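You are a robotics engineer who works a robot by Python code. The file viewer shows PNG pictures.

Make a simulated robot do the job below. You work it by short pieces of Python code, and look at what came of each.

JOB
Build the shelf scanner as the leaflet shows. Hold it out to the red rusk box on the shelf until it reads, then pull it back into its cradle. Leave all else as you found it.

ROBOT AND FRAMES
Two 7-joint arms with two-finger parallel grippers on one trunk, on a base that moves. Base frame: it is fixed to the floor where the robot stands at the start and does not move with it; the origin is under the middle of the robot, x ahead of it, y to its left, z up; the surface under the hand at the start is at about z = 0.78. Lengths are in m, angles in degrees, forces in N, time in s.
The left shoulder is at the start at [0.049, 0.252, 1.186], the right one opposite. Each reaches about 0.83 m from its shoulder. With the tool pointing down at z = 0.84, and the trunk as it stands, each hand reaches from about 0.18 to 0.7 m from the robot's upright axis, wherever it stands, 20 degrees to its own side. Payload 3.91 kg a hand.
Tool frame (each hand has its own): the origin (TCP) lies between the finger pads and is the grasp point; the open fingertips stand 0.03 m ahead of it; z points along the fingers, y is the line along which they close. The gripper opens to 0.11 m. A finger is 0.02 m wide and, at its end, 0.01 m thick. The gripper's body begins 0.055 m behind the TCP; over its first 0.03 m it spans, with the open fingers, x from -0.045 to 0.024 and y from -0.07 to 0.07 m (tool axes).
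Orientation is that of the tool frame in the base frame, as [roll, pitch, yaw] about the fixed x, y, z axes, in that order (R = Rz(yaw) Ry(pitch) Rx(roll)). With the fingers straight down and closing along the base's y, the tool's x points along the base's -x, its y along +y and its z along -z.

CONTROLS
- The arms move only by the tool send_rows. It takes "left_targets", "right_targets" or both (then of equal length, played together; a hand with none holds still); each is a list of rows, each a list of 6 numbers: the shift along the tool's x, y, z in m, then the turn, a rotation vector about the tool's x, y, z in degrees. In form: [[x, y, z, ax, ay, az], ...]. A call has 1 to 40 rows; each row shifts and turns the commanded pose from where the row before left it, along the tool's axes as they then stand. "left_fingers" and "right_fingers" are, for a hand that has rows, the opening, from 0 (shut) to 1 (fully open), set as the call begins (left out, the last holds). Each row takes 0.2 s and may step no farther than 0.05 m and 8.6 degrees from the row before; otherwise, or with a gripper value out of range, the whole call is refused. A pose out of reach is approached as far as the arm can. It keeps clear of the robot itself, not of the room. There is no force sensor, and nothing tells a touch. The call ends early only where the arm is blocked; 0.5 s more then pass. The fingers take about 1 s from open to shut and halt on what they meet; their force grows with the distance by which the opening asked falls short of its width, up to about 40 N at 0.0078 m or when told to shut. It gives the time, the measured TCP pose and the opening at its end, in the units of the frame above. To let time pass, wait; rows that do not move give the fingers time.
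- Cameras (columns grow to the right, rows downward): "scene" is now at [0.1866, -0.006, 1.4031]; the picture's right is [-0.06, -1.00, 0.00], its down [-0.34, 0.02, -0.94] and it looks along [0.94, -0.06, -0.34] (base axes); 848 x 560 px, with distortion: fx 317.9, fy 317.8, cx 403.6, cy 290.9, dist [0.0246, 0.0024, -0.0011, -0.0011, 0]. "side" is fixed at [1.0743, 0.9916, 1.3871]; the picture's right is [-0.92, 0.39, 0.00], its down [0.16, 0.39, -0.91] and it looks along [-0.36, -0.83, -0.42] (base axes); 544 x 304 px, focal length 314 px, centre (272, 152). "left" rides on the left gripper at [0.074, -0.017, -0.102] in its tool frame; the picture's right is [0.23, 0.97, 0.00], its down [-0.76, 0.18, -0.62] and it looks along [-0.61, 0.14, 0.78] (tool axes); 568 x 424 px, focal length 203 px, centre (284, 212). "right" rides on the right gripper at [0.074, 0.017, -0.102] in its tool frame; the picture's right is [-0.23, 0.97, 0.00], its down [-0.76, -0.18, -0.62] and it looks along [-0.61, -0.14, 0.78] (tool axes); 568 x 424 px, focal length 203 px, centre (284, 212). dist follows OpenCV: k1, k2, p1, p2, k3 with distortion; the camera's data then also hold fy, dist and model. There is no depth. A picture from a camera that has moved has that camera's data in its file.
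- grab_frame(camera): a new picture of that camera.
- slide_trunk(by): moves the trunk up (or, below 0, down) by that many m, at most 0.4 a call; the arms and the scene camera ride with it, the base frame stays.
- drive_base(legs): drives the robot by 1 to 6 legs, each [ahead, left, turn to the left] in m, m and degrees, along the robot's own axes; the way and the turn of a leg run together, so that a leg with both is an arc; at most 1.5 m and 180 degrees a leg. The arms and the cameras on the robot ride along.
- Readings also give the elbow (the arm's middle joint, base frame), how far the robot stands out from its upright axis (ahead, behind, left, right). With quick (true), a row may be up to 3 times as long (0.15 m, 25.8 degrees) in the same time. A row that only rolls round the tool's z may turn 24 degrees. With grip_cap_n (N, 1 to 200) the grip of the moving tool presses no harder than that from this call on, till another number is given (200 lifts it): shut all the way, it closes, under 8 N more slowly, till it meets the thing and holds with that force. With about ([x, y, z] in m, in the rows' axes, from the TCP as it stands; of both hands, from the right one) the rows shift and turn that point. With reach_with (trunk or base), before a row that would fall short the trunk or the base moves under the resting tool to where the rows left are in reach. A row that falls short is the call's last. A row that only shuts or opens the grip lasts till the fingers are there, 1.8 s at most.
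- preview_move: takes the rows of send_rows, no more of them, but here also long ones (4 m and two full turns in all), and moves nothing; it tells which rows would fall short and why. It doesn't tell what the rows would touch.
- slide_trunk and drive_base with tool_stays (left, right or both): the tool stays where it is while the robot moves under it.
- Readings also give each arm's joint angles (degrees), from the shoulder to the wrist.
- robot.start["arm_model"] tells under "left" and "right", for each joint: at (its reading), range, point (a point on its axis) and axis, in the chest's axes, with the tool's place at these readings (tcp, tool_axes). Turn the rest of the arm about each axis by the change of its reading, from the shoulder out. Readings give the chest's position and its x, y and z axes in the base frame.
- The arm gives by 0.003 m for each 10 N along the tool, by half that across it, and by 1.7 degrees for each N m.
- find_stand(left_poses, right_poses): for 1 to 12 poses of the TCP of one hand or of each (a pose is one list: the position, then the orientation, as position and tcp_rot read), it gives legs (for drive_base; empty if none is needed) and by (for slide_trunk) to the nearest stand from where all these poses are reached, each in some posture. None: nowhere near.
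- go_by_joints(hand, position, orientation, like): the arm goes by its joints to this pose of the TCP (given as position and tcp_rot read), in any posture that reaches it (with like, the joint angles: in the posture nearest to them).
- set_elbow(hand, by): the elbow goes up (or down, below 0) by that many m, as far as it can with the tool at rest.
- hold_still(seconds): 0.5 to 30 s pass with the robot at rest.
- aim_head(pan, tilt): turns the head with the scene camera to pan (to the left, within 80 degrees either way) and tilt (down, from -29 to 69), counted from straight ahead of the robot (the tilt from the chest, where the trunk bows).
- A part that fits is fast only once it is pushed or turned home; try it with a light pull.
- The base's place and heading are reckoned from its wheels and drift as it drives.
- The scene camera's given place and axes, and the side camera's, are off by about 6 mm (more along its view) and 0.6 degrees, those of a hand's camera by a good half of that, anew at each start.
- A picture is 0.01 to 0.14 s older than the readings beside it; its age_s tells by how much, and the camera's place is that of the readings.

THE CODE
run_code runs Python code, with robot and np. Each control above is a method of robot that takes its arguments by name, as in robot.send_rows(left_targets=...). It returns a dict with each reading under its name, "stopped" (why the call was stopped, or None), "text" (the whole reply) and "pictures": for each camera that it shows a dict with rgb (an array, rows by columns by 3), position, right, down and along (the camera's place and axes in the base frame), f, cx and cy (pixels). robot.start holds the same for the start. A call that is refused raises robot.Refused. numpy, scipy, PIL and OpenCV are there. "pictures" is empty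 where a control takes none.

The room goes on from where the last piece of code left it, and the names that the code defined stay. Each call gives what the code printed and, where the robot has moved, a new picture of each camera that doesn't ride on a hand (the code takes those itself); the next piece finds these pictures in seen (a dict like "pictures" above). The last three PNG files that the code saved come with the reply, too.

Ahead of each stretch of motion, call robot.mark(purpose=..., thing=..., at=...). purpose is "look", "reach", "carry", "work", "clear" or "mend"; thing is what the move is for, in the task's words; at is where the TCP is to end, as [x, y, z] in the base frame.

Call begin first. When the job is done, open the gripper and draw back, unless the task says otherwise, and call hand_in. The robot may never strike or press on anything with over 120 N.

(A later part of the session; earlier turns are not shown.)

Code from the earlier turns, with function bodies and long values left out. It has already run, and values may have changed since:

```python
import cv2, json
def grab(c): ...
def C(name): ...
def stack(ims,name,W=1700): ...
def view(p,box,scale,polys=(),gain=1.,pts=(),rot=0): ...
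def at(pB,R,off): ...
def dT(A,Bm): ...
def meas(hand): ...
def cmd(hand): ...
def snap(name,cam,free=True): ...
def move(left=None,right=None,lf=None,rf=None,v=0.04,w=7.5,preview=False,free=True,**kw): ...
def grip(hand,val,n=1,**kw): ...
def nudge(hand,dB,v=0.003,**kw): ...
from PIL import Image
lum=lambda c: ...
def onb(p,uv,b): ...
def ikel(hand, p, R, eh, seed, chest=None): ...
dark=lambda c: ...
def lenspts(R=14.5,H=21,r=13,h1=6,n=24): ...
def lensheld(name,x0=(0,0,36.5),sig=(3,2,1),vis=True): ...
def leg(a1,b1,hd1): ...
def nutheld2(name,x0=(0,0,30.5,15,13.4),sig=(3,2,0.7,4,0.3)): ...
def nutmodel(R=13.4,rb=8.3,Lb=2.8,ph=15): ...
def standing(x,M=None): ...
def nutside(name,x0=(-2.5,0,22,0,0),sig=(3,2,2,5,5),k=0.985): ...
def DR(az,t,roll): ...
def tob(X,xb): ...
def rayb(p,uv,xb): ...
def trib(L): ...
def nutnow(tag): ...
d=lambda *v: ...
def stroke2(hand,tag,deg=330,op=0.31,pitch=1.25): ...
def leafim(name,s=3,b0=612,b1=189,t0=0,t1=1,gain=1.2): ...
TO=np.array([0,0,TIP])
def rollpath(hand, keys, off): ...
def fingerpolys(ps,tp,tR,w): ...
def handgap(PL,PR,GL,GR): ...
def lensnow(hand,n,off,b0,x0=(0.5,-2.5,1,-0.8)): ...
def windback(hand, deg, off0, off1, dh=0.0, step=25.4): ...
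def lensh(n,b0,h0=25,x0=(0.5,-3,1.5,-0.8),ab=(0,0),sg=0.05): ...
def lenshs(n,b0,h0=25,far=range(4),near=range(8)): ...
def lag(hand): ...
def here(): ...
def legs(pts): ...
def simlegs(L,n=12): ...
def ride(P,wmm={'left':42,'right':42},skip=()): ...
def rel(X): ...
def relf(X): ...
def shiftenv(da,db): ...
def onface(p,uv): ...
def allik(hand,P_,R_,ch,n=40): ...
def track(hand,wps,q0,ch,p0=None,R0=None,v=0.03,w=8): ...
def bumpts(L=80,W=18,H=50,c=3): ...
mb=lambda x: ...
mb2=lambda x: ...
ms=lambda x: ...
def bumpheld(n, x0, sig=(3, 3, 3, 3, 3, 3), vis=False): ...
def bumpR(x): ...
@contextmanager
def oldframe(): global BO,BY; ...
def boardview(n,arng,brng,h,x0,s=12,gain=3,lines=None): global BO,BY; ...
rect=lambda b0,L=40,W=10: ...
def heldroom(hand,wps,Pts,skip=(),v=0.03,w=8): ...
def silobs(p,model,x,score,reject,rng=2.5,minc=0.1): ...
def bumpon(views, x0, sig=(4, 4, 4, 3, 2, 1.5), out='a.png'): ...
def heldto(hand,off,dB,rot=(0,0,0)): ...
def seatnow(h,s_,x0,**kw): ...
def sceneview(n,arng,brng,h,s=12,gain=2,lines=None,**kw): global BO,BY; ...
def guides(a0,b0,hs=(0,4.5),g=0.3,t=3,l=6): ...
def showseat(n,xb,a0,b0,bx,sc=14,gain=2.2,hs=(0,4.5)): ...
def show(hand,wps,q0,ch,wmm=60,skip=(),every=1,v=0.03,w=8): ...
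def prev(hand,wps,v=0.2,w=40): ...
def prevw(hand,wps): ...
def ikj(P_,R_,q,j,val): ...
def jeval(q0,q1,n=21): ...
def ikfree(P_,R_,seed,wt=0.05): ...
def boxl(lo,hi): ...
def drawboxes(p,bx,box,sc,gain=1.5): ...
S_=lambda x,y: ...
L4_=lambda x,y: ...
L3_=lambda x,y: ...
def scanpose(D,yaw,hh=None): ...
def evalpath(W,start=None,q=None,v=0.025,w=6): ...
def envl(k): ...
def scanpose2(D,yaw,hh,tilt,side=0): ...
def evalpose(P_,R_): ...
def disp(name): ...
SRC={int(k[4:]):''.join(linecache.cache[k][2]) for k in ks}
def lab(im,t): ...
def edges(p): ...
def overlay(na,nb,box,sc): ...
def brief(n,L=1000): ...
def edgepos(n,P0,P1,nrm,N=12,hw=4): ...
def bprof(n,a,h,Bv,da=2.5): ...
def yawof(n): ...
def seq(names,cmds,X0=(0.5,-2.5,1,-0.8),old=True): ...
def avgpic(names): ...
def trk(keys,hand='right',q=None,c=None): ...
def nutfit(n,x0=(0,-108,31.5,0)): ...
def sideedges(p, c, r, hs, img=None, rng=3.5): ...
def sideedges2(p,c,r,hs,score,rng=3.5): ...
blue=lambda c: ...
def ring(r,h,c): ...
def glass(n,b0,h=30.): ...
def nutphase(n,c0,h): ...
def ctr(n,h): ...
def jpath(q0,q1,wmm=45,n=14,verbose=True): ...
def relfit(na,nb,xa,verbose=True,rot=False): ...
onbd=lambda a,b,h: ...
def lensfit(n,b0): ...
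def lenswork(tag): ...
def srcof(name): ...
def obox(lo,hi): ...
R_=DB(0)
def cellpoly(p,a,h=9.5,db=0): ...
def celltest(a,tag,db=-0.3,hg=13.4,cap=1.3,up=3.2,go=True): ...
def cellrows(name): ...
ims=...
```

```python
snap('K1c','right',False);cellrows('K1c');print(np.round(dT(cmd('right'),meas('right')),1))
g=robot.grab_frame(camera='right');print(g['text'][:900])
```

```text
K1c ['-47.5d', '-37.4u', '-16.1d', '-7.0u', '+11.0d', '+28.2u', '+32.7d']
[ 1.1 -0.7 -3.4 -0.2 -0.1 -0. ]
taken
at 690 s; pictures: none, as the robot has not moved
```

```python
nudge('right',(0,0,-3.3),0.004,free=False)
c=onbd(30,167.7,0)
robot.mark(purpose='mend',thing='cell 1 (light pull, to see whether it is fast)',at=at((c[0],c[1],14),R_,TO).tolist())
grip('right',0.495,grip_cap_n=200)
move(right=[(at((18,165.3,15.6),R_,TO),R_,0.008),(at((c[0]-0.3,165.3,14.3),R_,TO),R_,0.008)],free=False)
celltest(30,'K2',go=False,cap=1.3,up=2.4)
for n in('K2a','K2b'): cellrows(n)
```

```text
t=691.0 right tip [ 11.2 165.   13.8] [0. 0. 0.] meas-cmd [ 1.2 -0.7  0.2 -0.2 -0.  -0. ] w=49.4 q [107, -5, -87, 57, -95, 90, -79]
t=691.6 right grip w=54.8 meas-cmd [ 0.9 -0.4 -1.  -0.2 -0.   0. ] None
t=692.7 right tip [ 31.2 165.3  14.3] [0. 0. 0.] meas-cmd [ 0.9  0.3  0.2 -0.2  0.1 -0. ] w=54.8 q [107, -4, -87, 54, -95, 90, -83]
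t=693.4 right grip w=49.5 meas-cmd [ 0.8 -0.3  0.1 -0.4  0.   0. ] None
t=694.3 right tip [ 31.2 165.3  16.7] [0. 0. 0.] meas-cmd [ 0.6 -0.5 -2.  -0.2  0.3  0. ] w=49.7 q [107, -4, -87, 54, -95, 90, -83]
K2a ['-48.6d', '-37.5u', '-16.7d', '+10.0d']
K2b ['-48.9d', '-37.8u', '-16.7d', '-8.2u', '+10.0d']
at 694 s; pictures: scene, side, a.png
```

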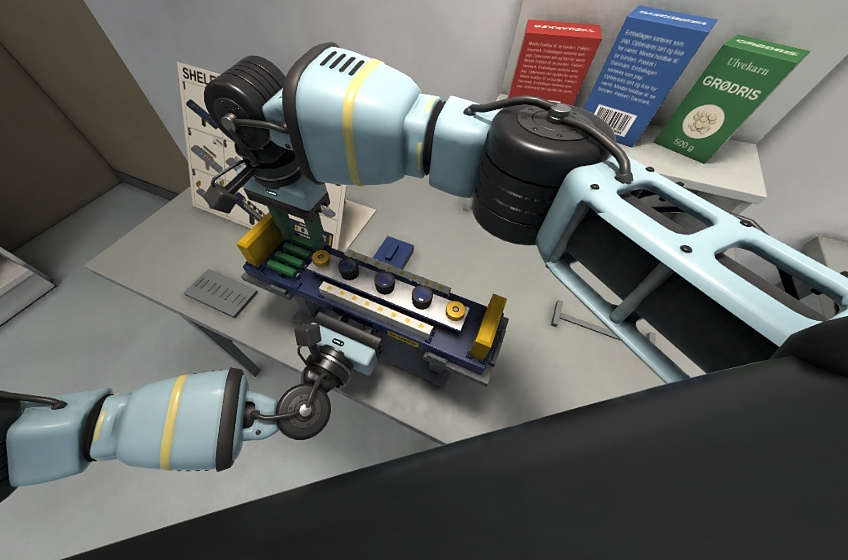

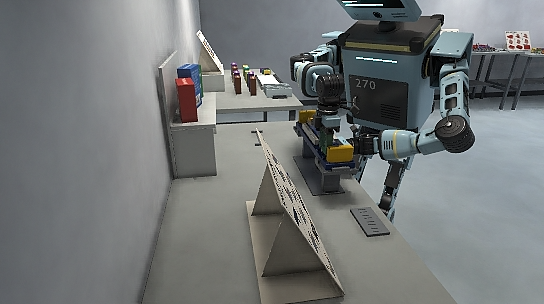

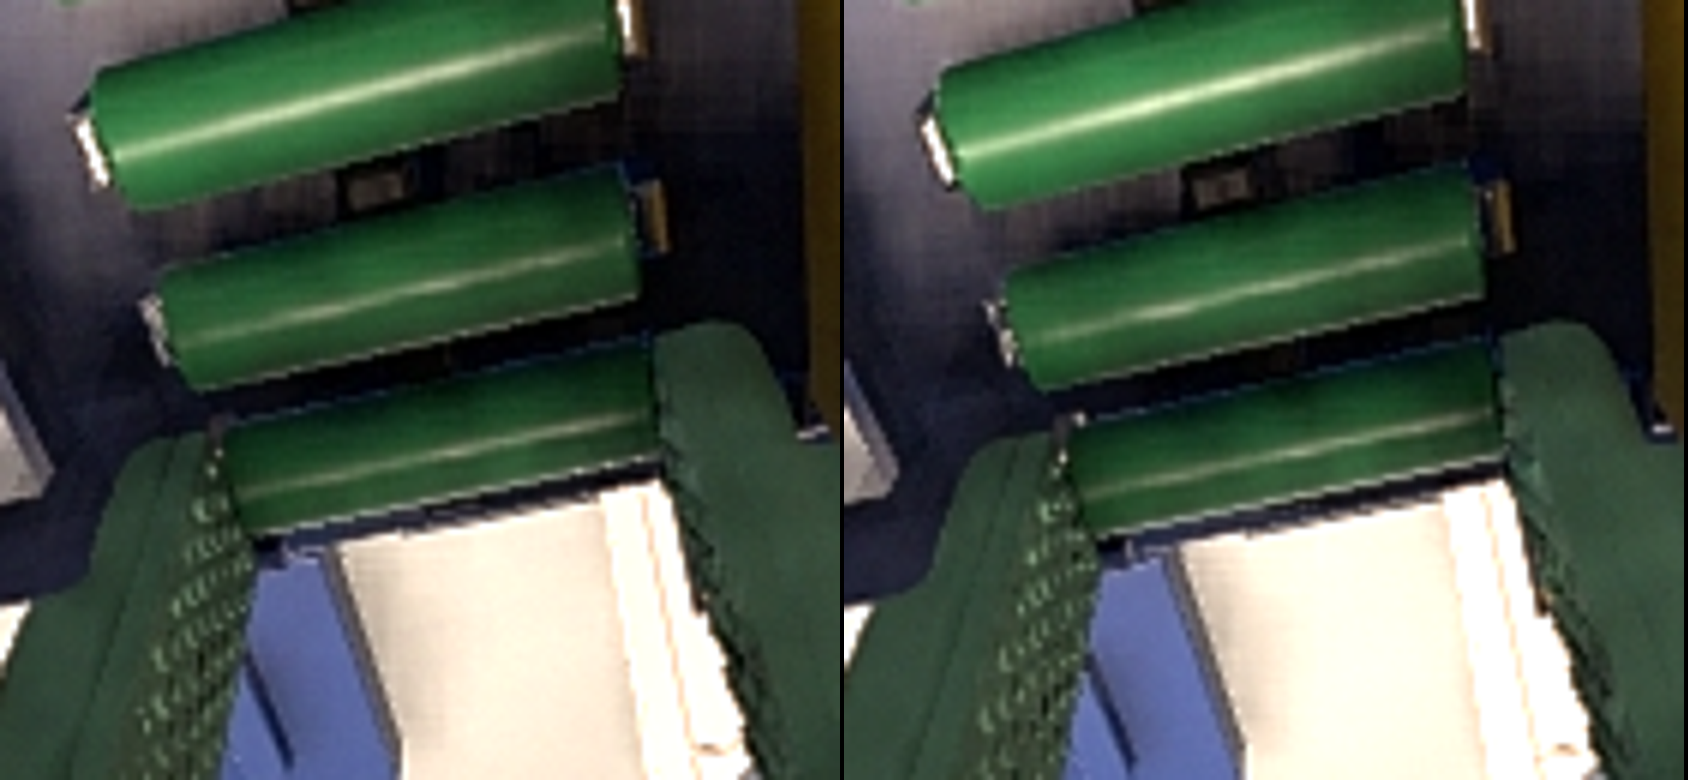

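```python
nudge('right',(0,0,-2.8),0.004,free=False)
c=onbd(-10,167.7,0)
robot.mark(purpose='mend',thing='cell 3 (press it home)',at=at((c[0],c[1],14),R_,TO).tolist())
grip('right',0.495,grip_cap_n=200)
move(right=[(at((24,165.3,16),R_,TO),R_,0.008),(at((-3,165.3,16),R_,TO),R_,0.015),(at((c[0]-1.0,165.3,14.3),R_,TO),R_,0.008)],free=False)
def cellpress(tag,depth=12.5,pull=2.3):
    grip('right',0.0);snap(tag+'a','right',False)
    nudge('right',(0,0,-depth),0.0045,free=False);snap(tag+'b','right',False)
    nudge('right',(0,0,depth-1.5),0.006,free=False);snap(tag+'c','right',False)
    z=dT(cmd('right'),meas('right'))[2]
    nudge('right',(0,0,z+pull),0.004,free=False);snap(tag+'d','right',False)
    for n in'abcd': cellrows(tag+n)
    stack([view(C(tag+n),(215,105,355,235),6,gain=1.8) for n in'cd'],'a.png')
cellpress('K3')
```

```text
t=694.6 right tip [ 31.2 165.3  13.9] [0. 0. 0.] meas-cmd [ 0.6 -0.5  0.8 -0.2  0.3  0. ] w=49.7 q [107, -4, -87, 54, -95, 90, -83]
t=695.4 right grip w=55.0 meas-cmd [ 0.7 -0.5 -0.5 -0.3  0.3  0. ] None
t=696.6 right tip [ -9.5 165.3  14.3] [0. 0. 0.] meas-cmd [ 0.8 -0.7 -0.  -0.2  0.1  0. ] w=55.0 q [107, -5, -87, 60, -95, 91, -76]
t=697.6 right grip w=48.8 meas-cmd [ 1.3 -0.6 -0.2 -0.2  0.2  0. ] None
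t=698.6 right tip [ -9.5 165.3   1.8] [0. 0. 0.] meas-cmd [ 0.6 -0.9 10.6  0.1  0.1  0.1] w=48.9 q [107, -5, -88, 60, -95, 90, -76]
t=699.4 right tip [ -9.5 165.3  12.8] [0. 0. 0.] meas-cmd [ 1.  -1.4 -0.4  0.   0.1  0.1] w=48.8 q [107, -5, -87, 60, -95, 90, -76]
t=700.5 right tip [ -9.5 165.3  14.7] [0. 0. 0.] meas-cmd [-1.4 -1.7 -0.9  0.1 -0.  -0. ] w=48.8 q [107, -5, -87, 60, -95, 90, -76]
K3a ['-37.2u', '-15.8d', '-7.4u', '+10.9d', '+29.2u', '+33.7d', '+39.0u', '+46.0d', '+49.2u', '+52.9d']
K3b ['-36.2u', '-14.6d', '-6.4u', '+12.2d', '+30.5u', '+35.1d', '+50.5u', '+54.1d']
K3c ['-36.6u', '-15.0d', '-6.7u', '+12.1d', '+30.2u', '+34.9d', '+50.1u', '+53.9d']
K3d ['-36.0u', '-14.6d', '-6.6u', '+12.2d', '+34.2d', '+39.0u', '+42.6u', '+49.4u', '+53.1d']
at 700 s; pictures: scene, side, a.png
```

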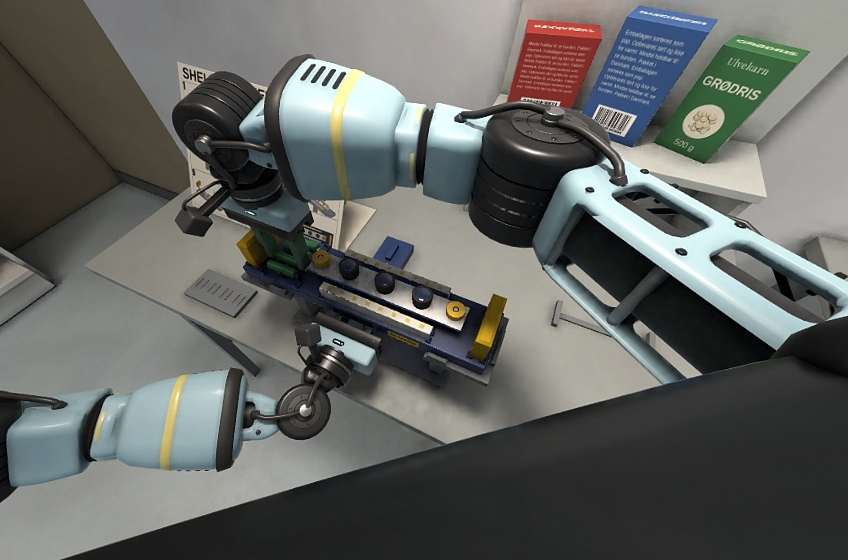

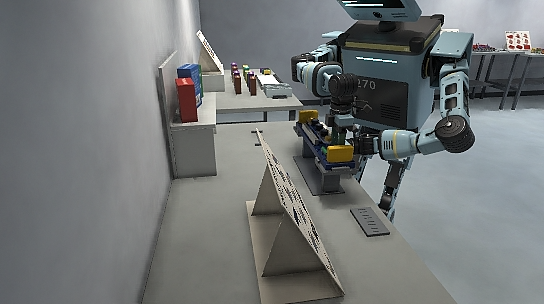

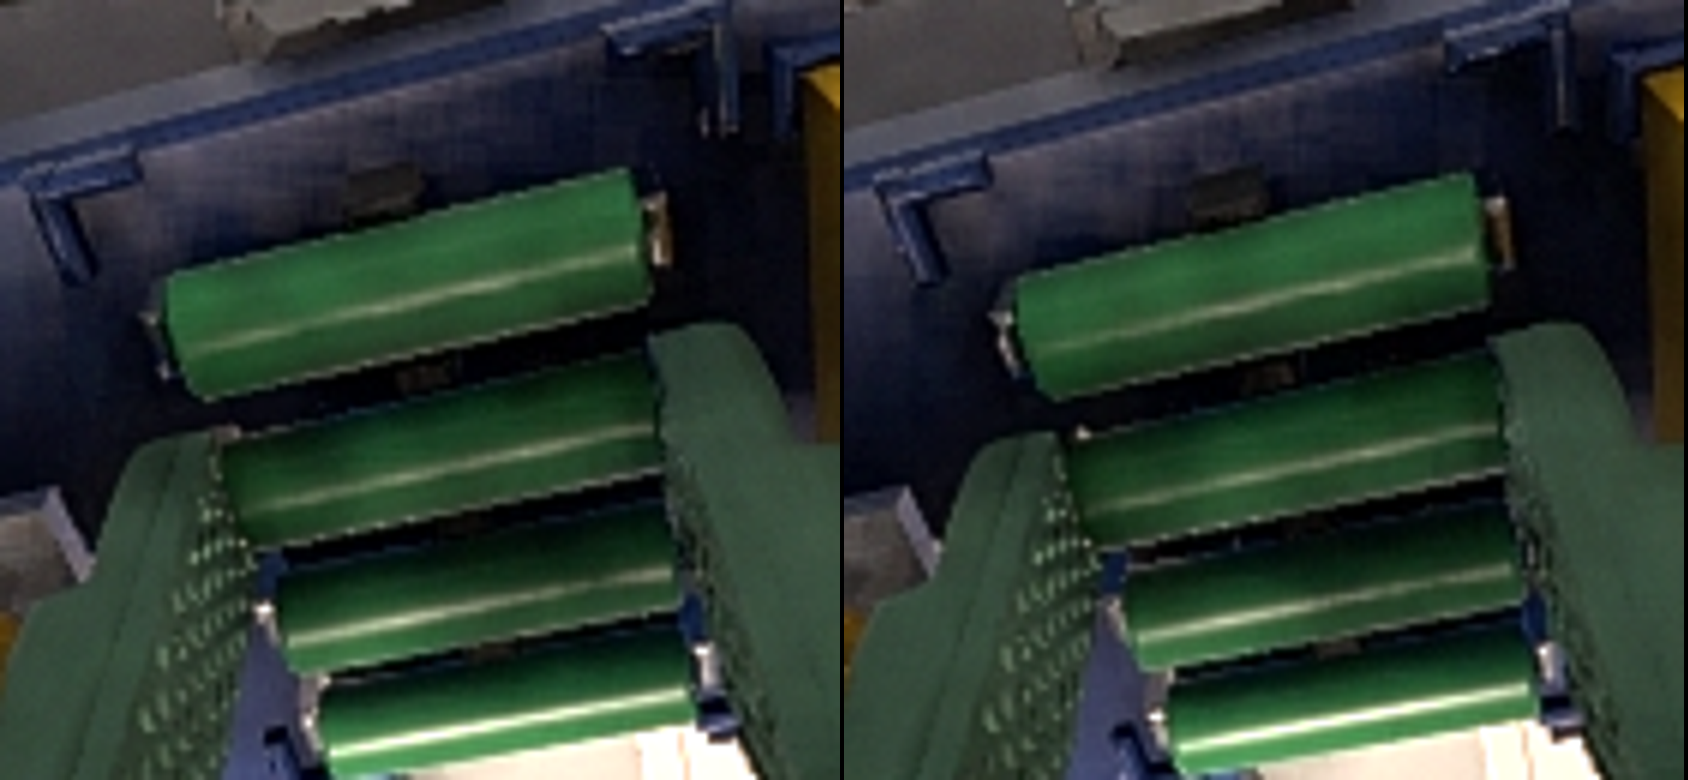

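```python
nudge('right',(0,0,-2.6),0.004,free=False)
robot.mark(purpose='mend',thing='cell 4 (press it home)',at=at((-30.5,164.5,14),R_,TO).tolist())
grip('right',0.495,grip_cap_n=200)
move(right=[(at((-12,164.8,16),R_,TO),R_,0.008),(at((-25,164.6,16),R_,TO),R_,0.015),(at((-30.6,164.6,14.5),R_,TO),R_,0.008)],free=False)
snap('K4o','right',False);cellrows('K4o')
view(C('K4o'),(215,105,355,235),6,gain=1.8).save('a.png')
```

```text
t=701.0 right tip [ -9.5 165.3  12.1] [0. 0. 0.] meas-cmd [-0.7 -1.1  0.5  0.   0.   0. ] w=48.8 q [107, -5, -88, 60, -95, 90, -76]
t=702.4 right grip w=54.9 meas-cmd [ 0.4 -0.5 -0.5 -0.  -0.  -0. ] None
t=703.4 right tip [-30.6 164.6  14.5] [0. 0. 0.] meas-cmd [-1.  -0.6 -0.6  0.1 -0.1  0. ] w=54.9 q [107, -6, -88, 63, -95, 90, -72]
K4o ['-6.8u', '+11.7d', '+34.2d', '+39.8u', '+42.6u', '+46.9d', '+50.1u', '+53.8d', '+58.8u', '+63.8d']
at 703 s; pictures: scene, side, a.png
```

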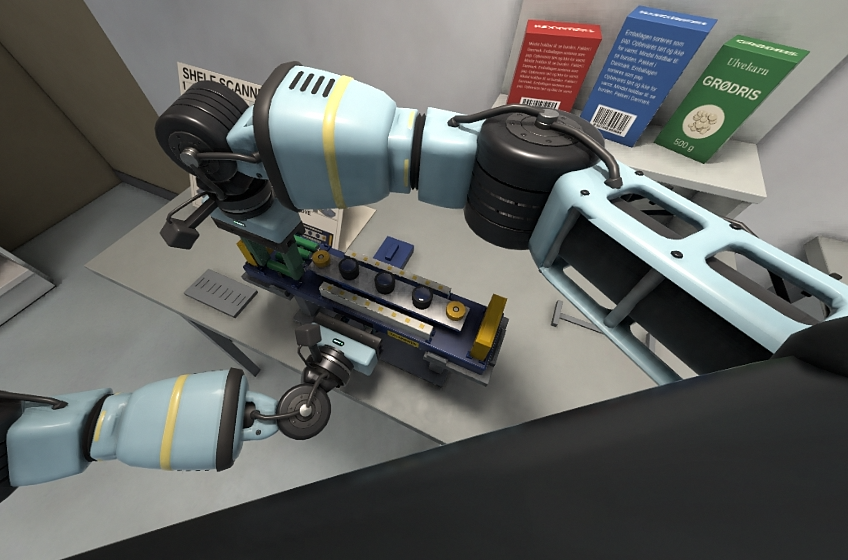

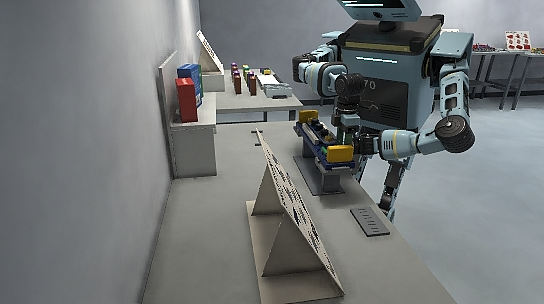

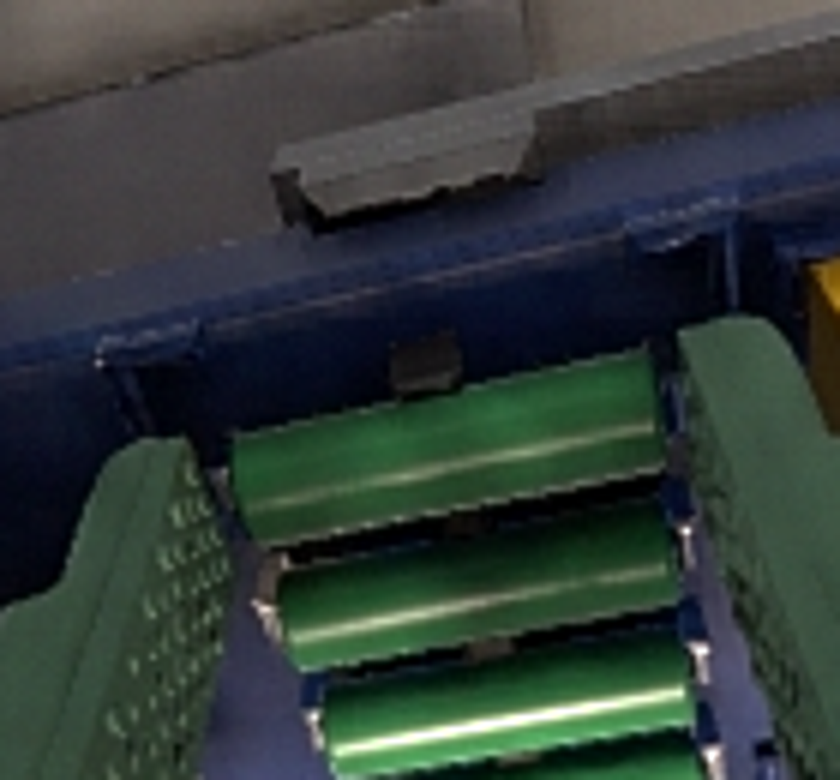

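```python
move(right=[(at((-29.6,165.3,14.5),R_,TO),R_,0.008)],rf=0.47,free=False)
cellpress('K4');disp('K4l')
```

```text
t=703.9 right tip [-29.6 165.3  14.5] [0. 0. 0.] meas-cmd [ 0.4  0.1 -0.   0.  -0.1  0. ] w=51.6 q [107, -6, -88, 62, -95, 90, -72]
t=704.8 right grip w=48.5 meas-cmd [ 0.4 -0.3  0.6  0.  -0.1  0. ] None
t=705.8 right tip [-29.6 165.3   2. ] [0. 0. 0.] meas-cmd [ 0.5 -1.  10.3 -0.  -0.3 -0.1] w=48.9 q [107, -6, -88, 62, -96, 90, -73]
t=706.5 right tip [-29.6 165.3  13. ] [0. 0. 0.] meas-cmd [ 0.5 -1.  -0.7 -0.1 -0.3 -0.1] w=48.7 q [107, -6, -88, 62, -96, 90, -72]
t=707.2 right tip [-29.6 165.3  14.6] [0. 0. 0.] meas-cmd [ 1.  -0.4 -0.5 -0.1 -0.1  0. ] w=48.7 q [107, -6, -88, 62, -95, 91, -73]
K4a ['-8.1u', '+10.7d', '+28.0u', '+32.5d', '+45.4d', '+48.5u', '+52.3d', '+56.8u', '+62.5d']
K4b ['-6.3u', '+13.0d', '+34.8d', '+40.5u', '+47.9d', '+51.0u', '+54.7d', '+59.3u']
K4c ['-6.2u', '+13.1d', '+34.9d', '+47.9d', '+51.0u', '+54.8d', '+59.3u']
K4d ['-6.2u', '+12.9d', '+28.3u', '+32.9d', '+37.8u', '+45.8d', '+48.9u', '+52.6d', '+57.0u', '+58.7u', '+62.9d']
K4l display mean [3. 3. 5.] max [7. 6. 9.]
at 707 s; pictures: scene, side, a.png
```

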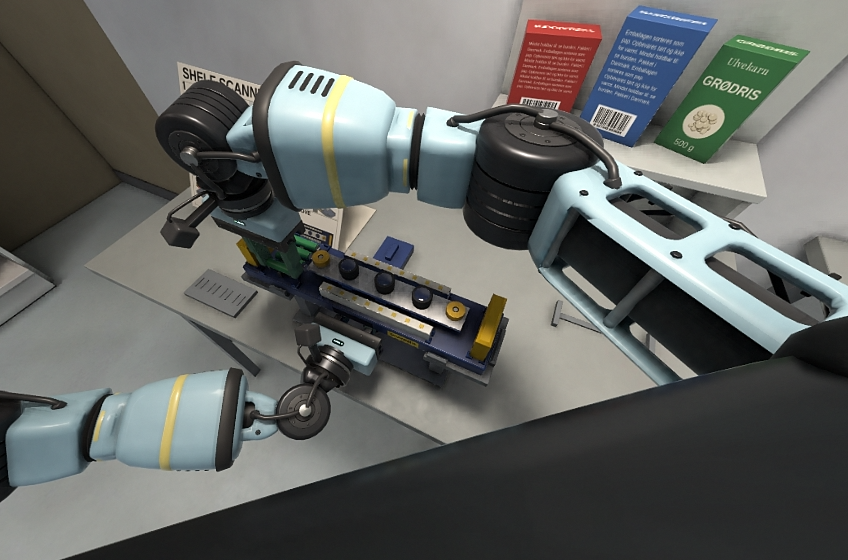

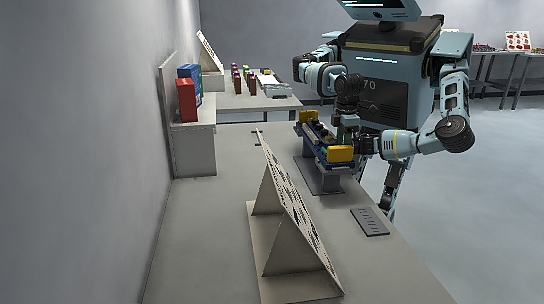

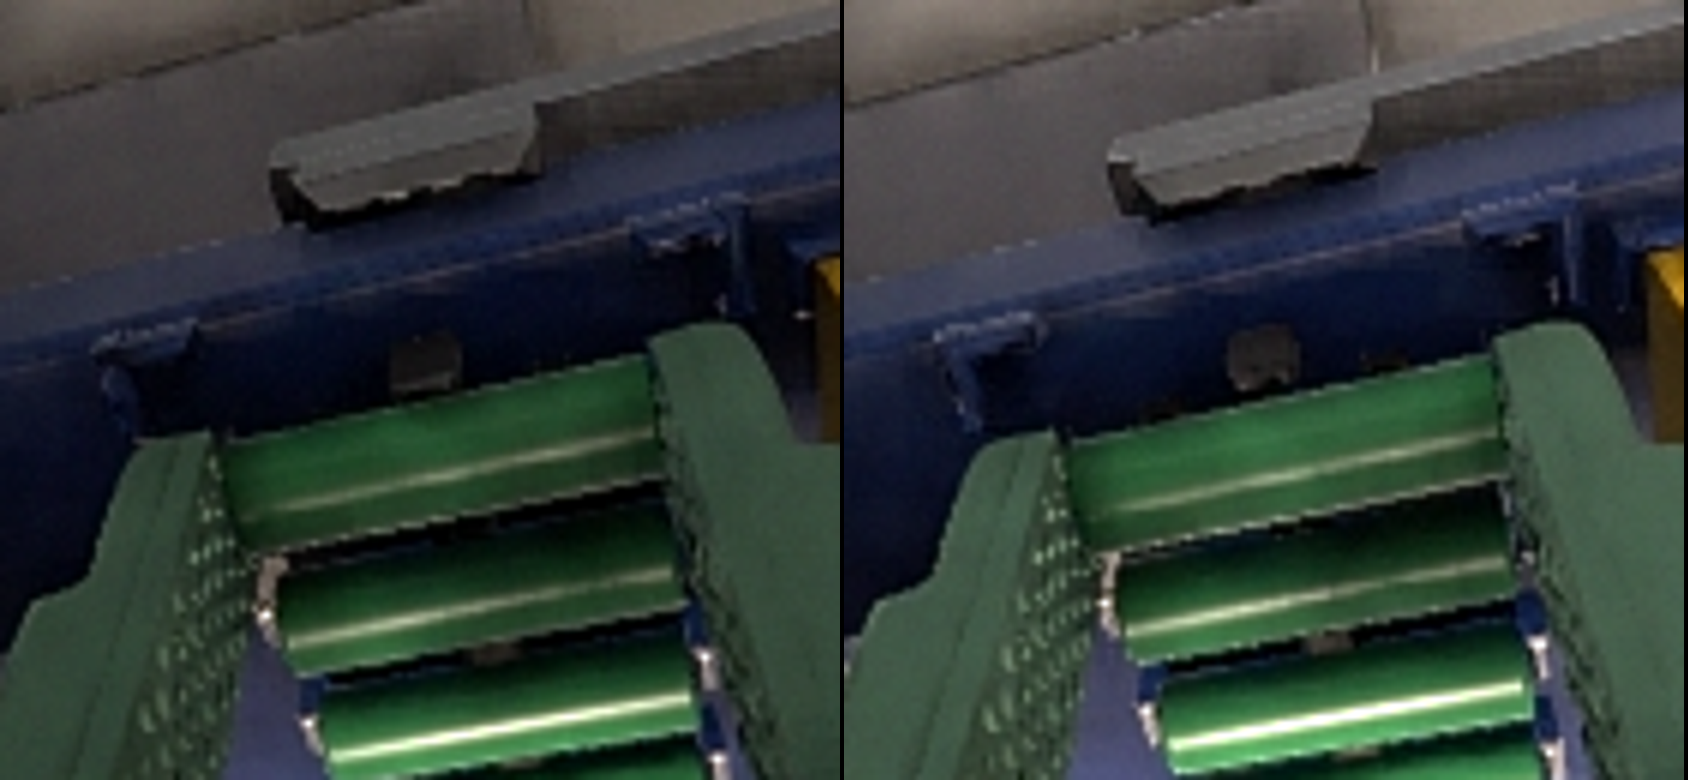

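```python
def enh(n,box,sc):
    im=C(n)['rgb'].astype(np.float32);g=im[...,1]
    x0,y0,x1,y1=box;g=cv2.resize(im[y0:y1,x0:x1],None,fx=sc,fy=sc,interpolation=cv2.INTER_CUBIC)
    return Image.fromarray(np.clip((g-10)*2.6,0,255).astype(np.uint8))
stack([lab(enh(n,b,7),n) for n,b in[('J6r',(245,140,335,235)),('K1a',(215,90,335,225)),('K2a',(205,40,335,200)),('J8a',(225,120,345,240))]],'a.png',1800)
stack([lab(view(C(n),(150,40,420,260),3,gain=1.8),n) for n in('L3','L4','L12','L13','L14','Lc3')],'b.png',1700)
```

```text
at 707 s; pictures: b.png
```

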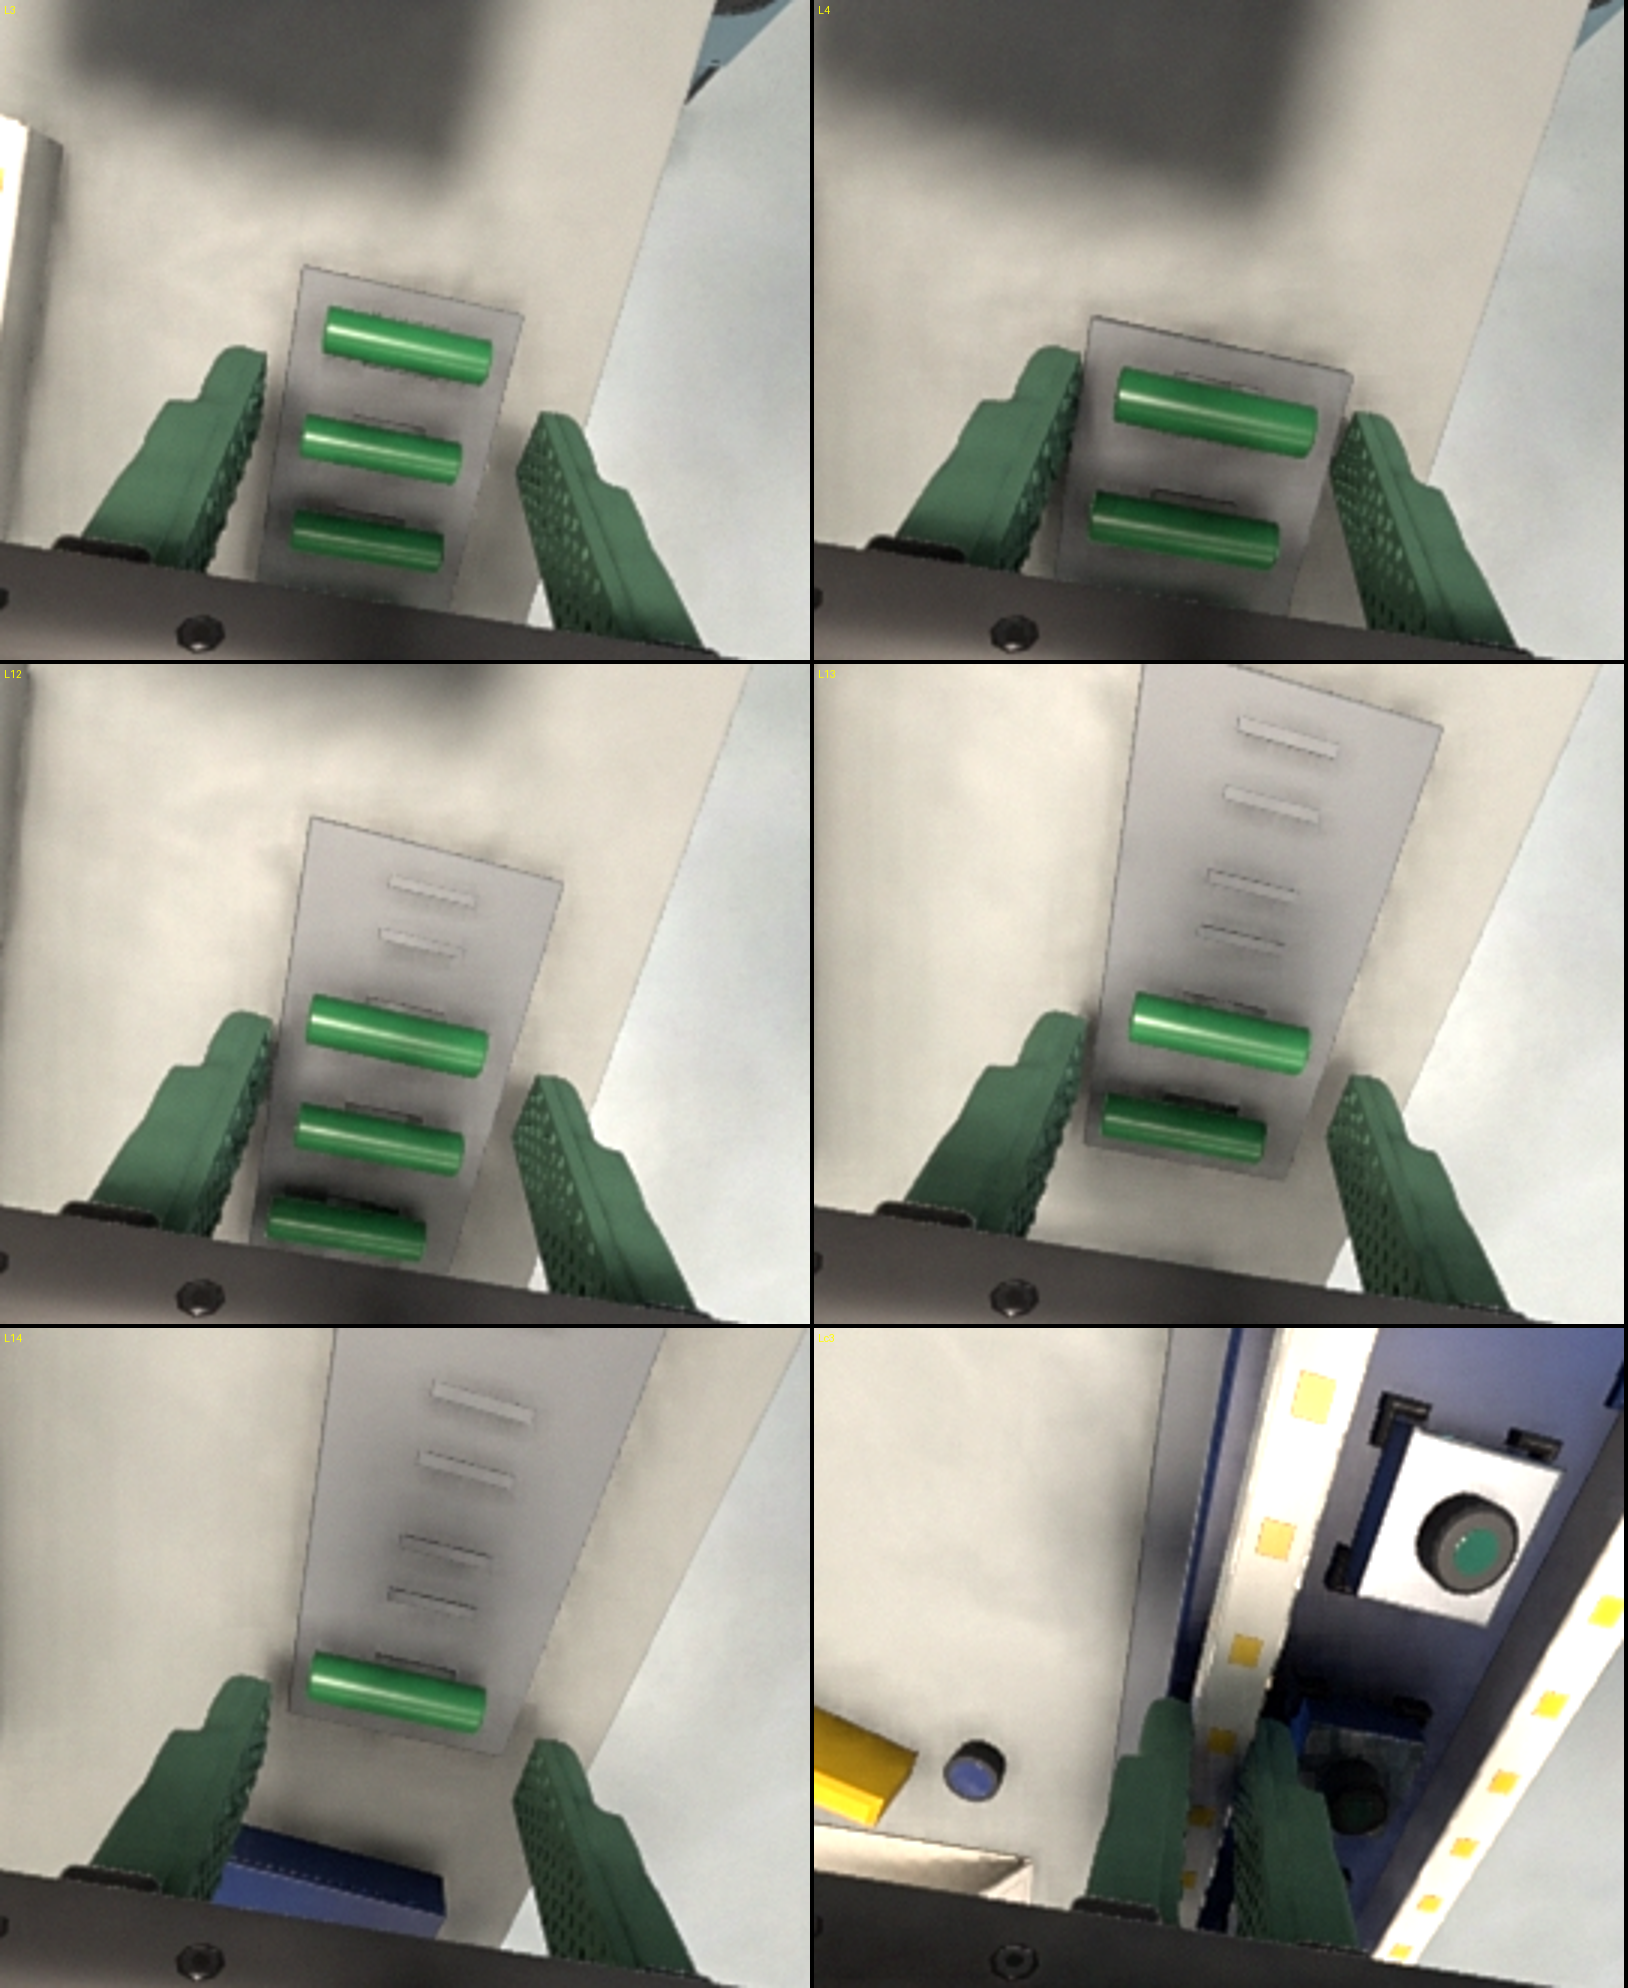

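View /workdir/runs/start0/a.png

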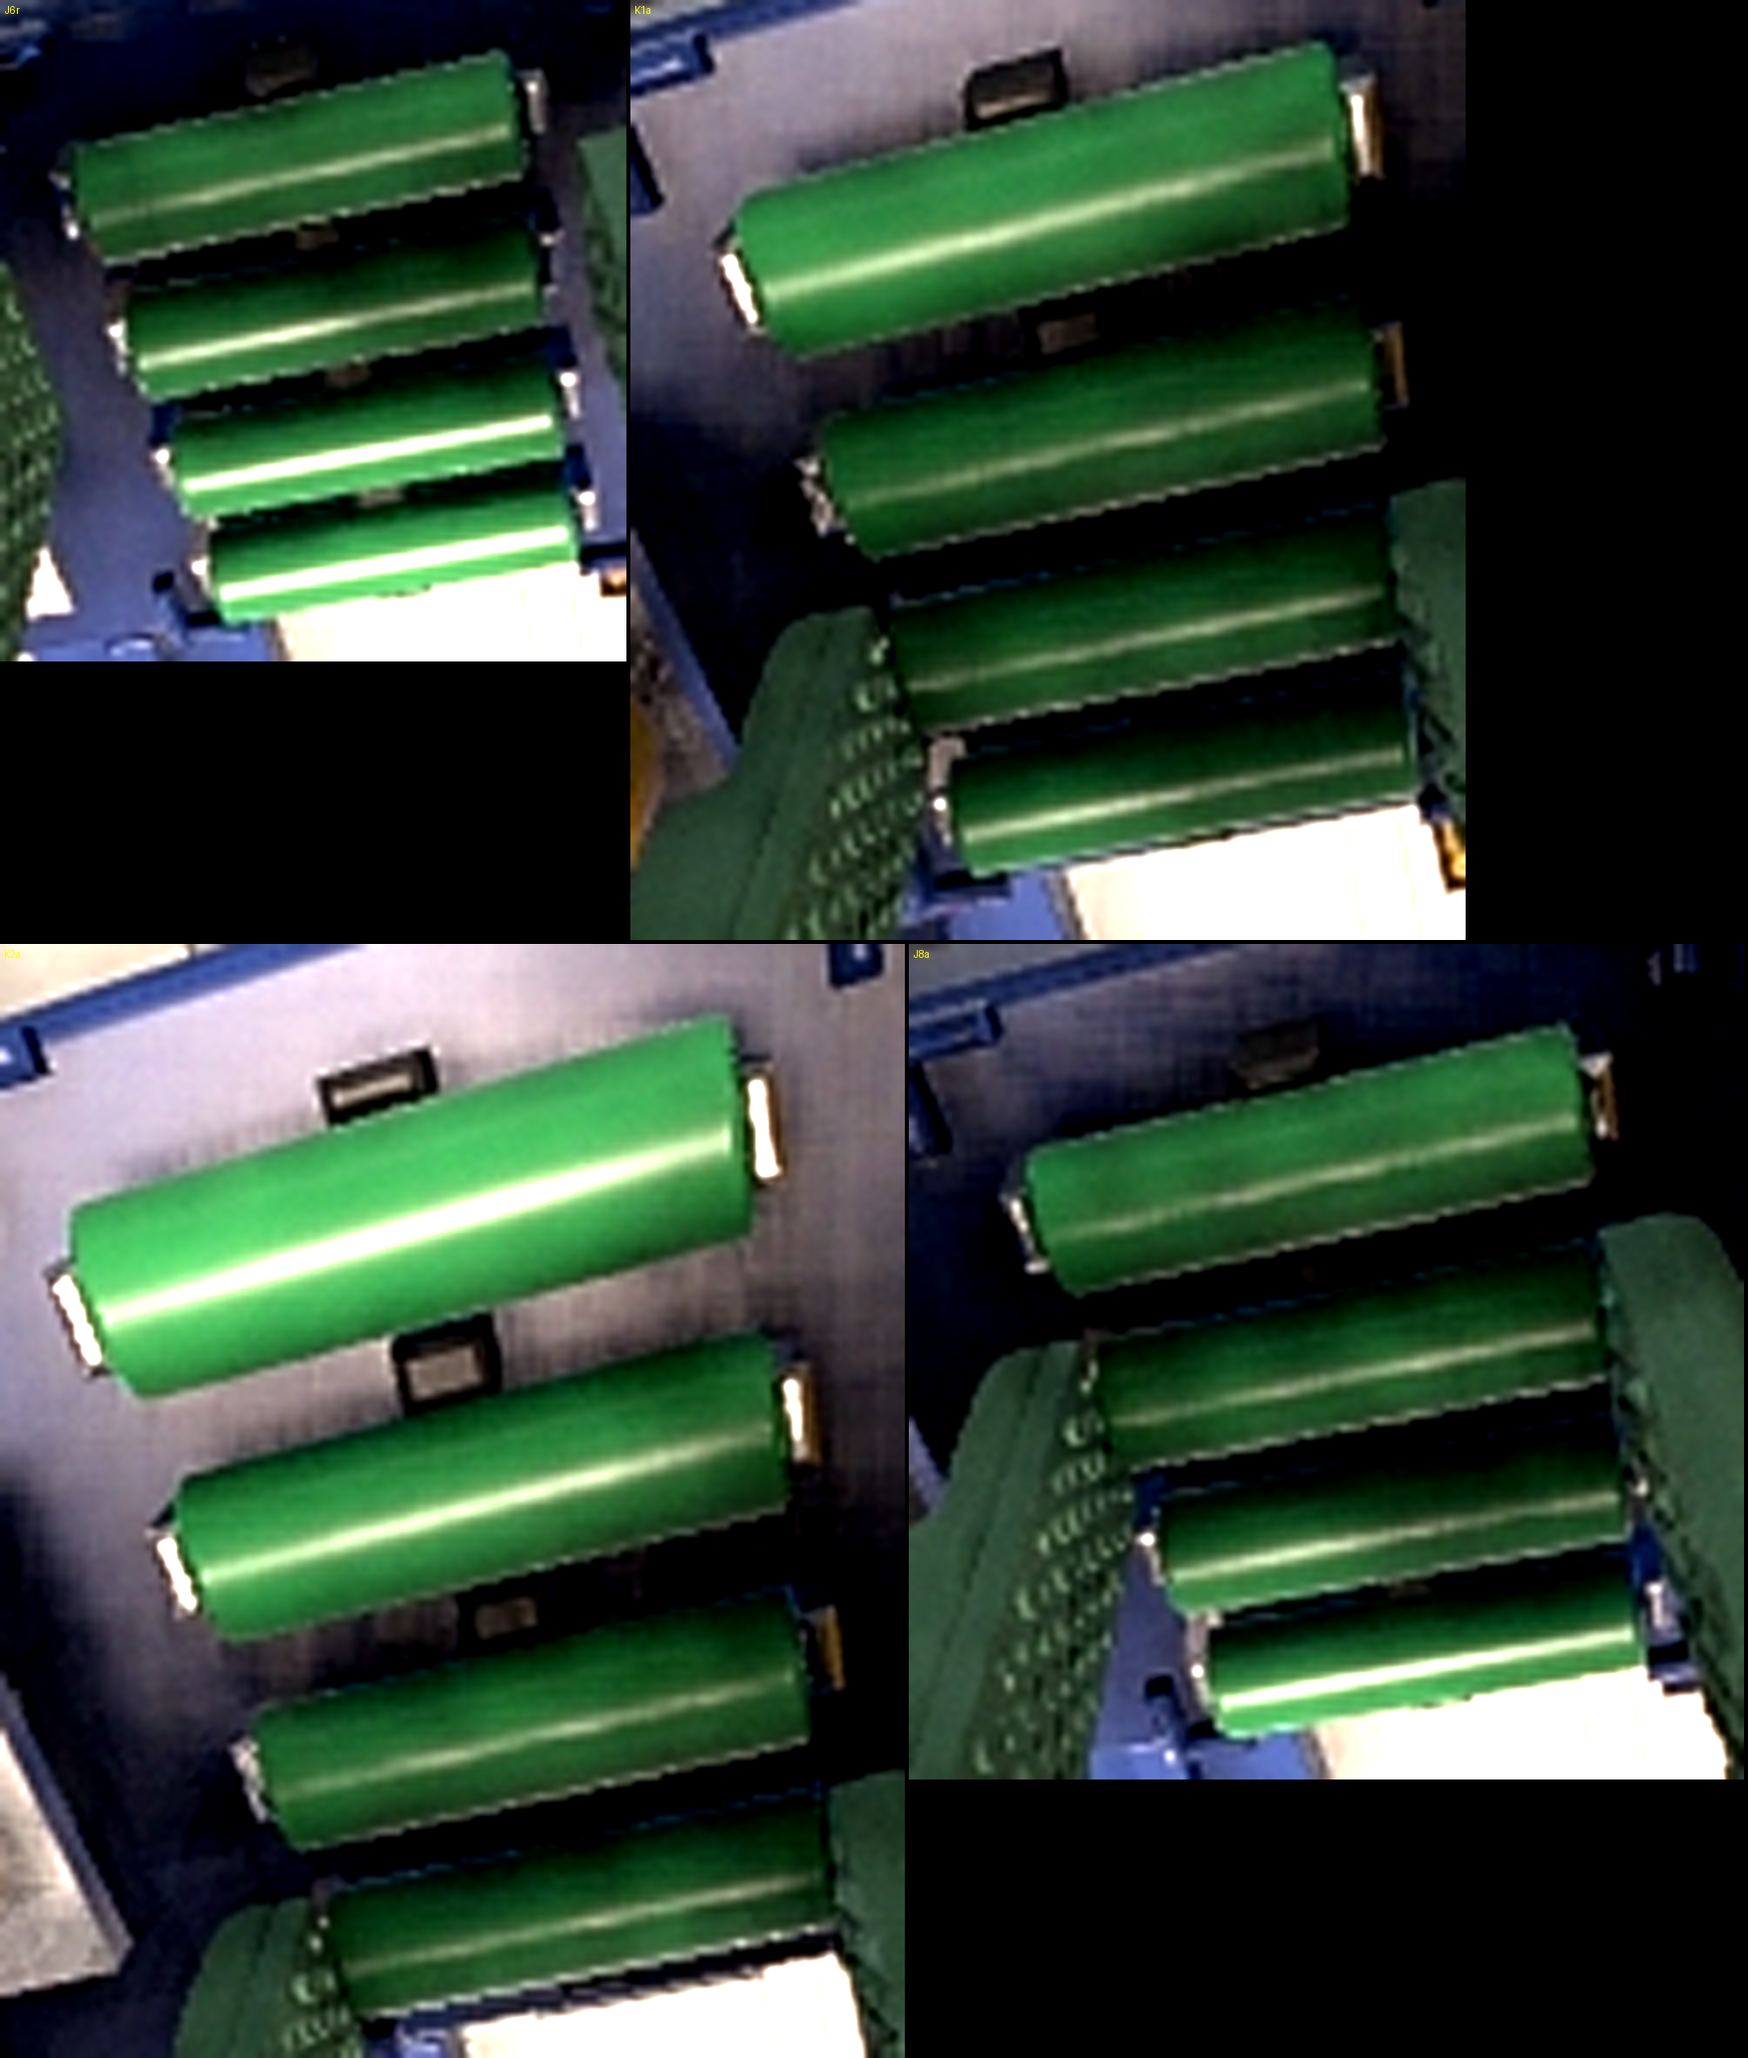

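```python
fr=[grab('right')['rgb'].astype(np.float32) for _ in range(24)]
print([round(float(np.abs(fr[i]-fr[i+1])[170:230,260:320].mean()),2) for i in range(8)])
AV0=np.mean(fr,0)
g=AV0[150:245,235:345,1]
hp=g-cv2.GaussianBlur(g,(0,0),2.5)
a=Image.fromarray(np.clip(cv2.resize(AV0[150:245,235:345],None,fx=7.5,fy=7.5,interpolation=cv2.INTER_CUBIC)*2.4,0,255).astype(np.uint8))
b=Image.fromarray(np.clip(128+cv2.resize(hp,None,fx=7.5,fy=7.5,interpolation=cv2.INTER_CUBIC)*25,0,255).astype(np.uint8)).convert('RGB')
stack([a,b],'a.png')
```

```text
[0.78, 2.78, 3.75, 3.63, 4.05, 2.46, 2.2, 2.21]
at 707 s; pictures: a.png
```

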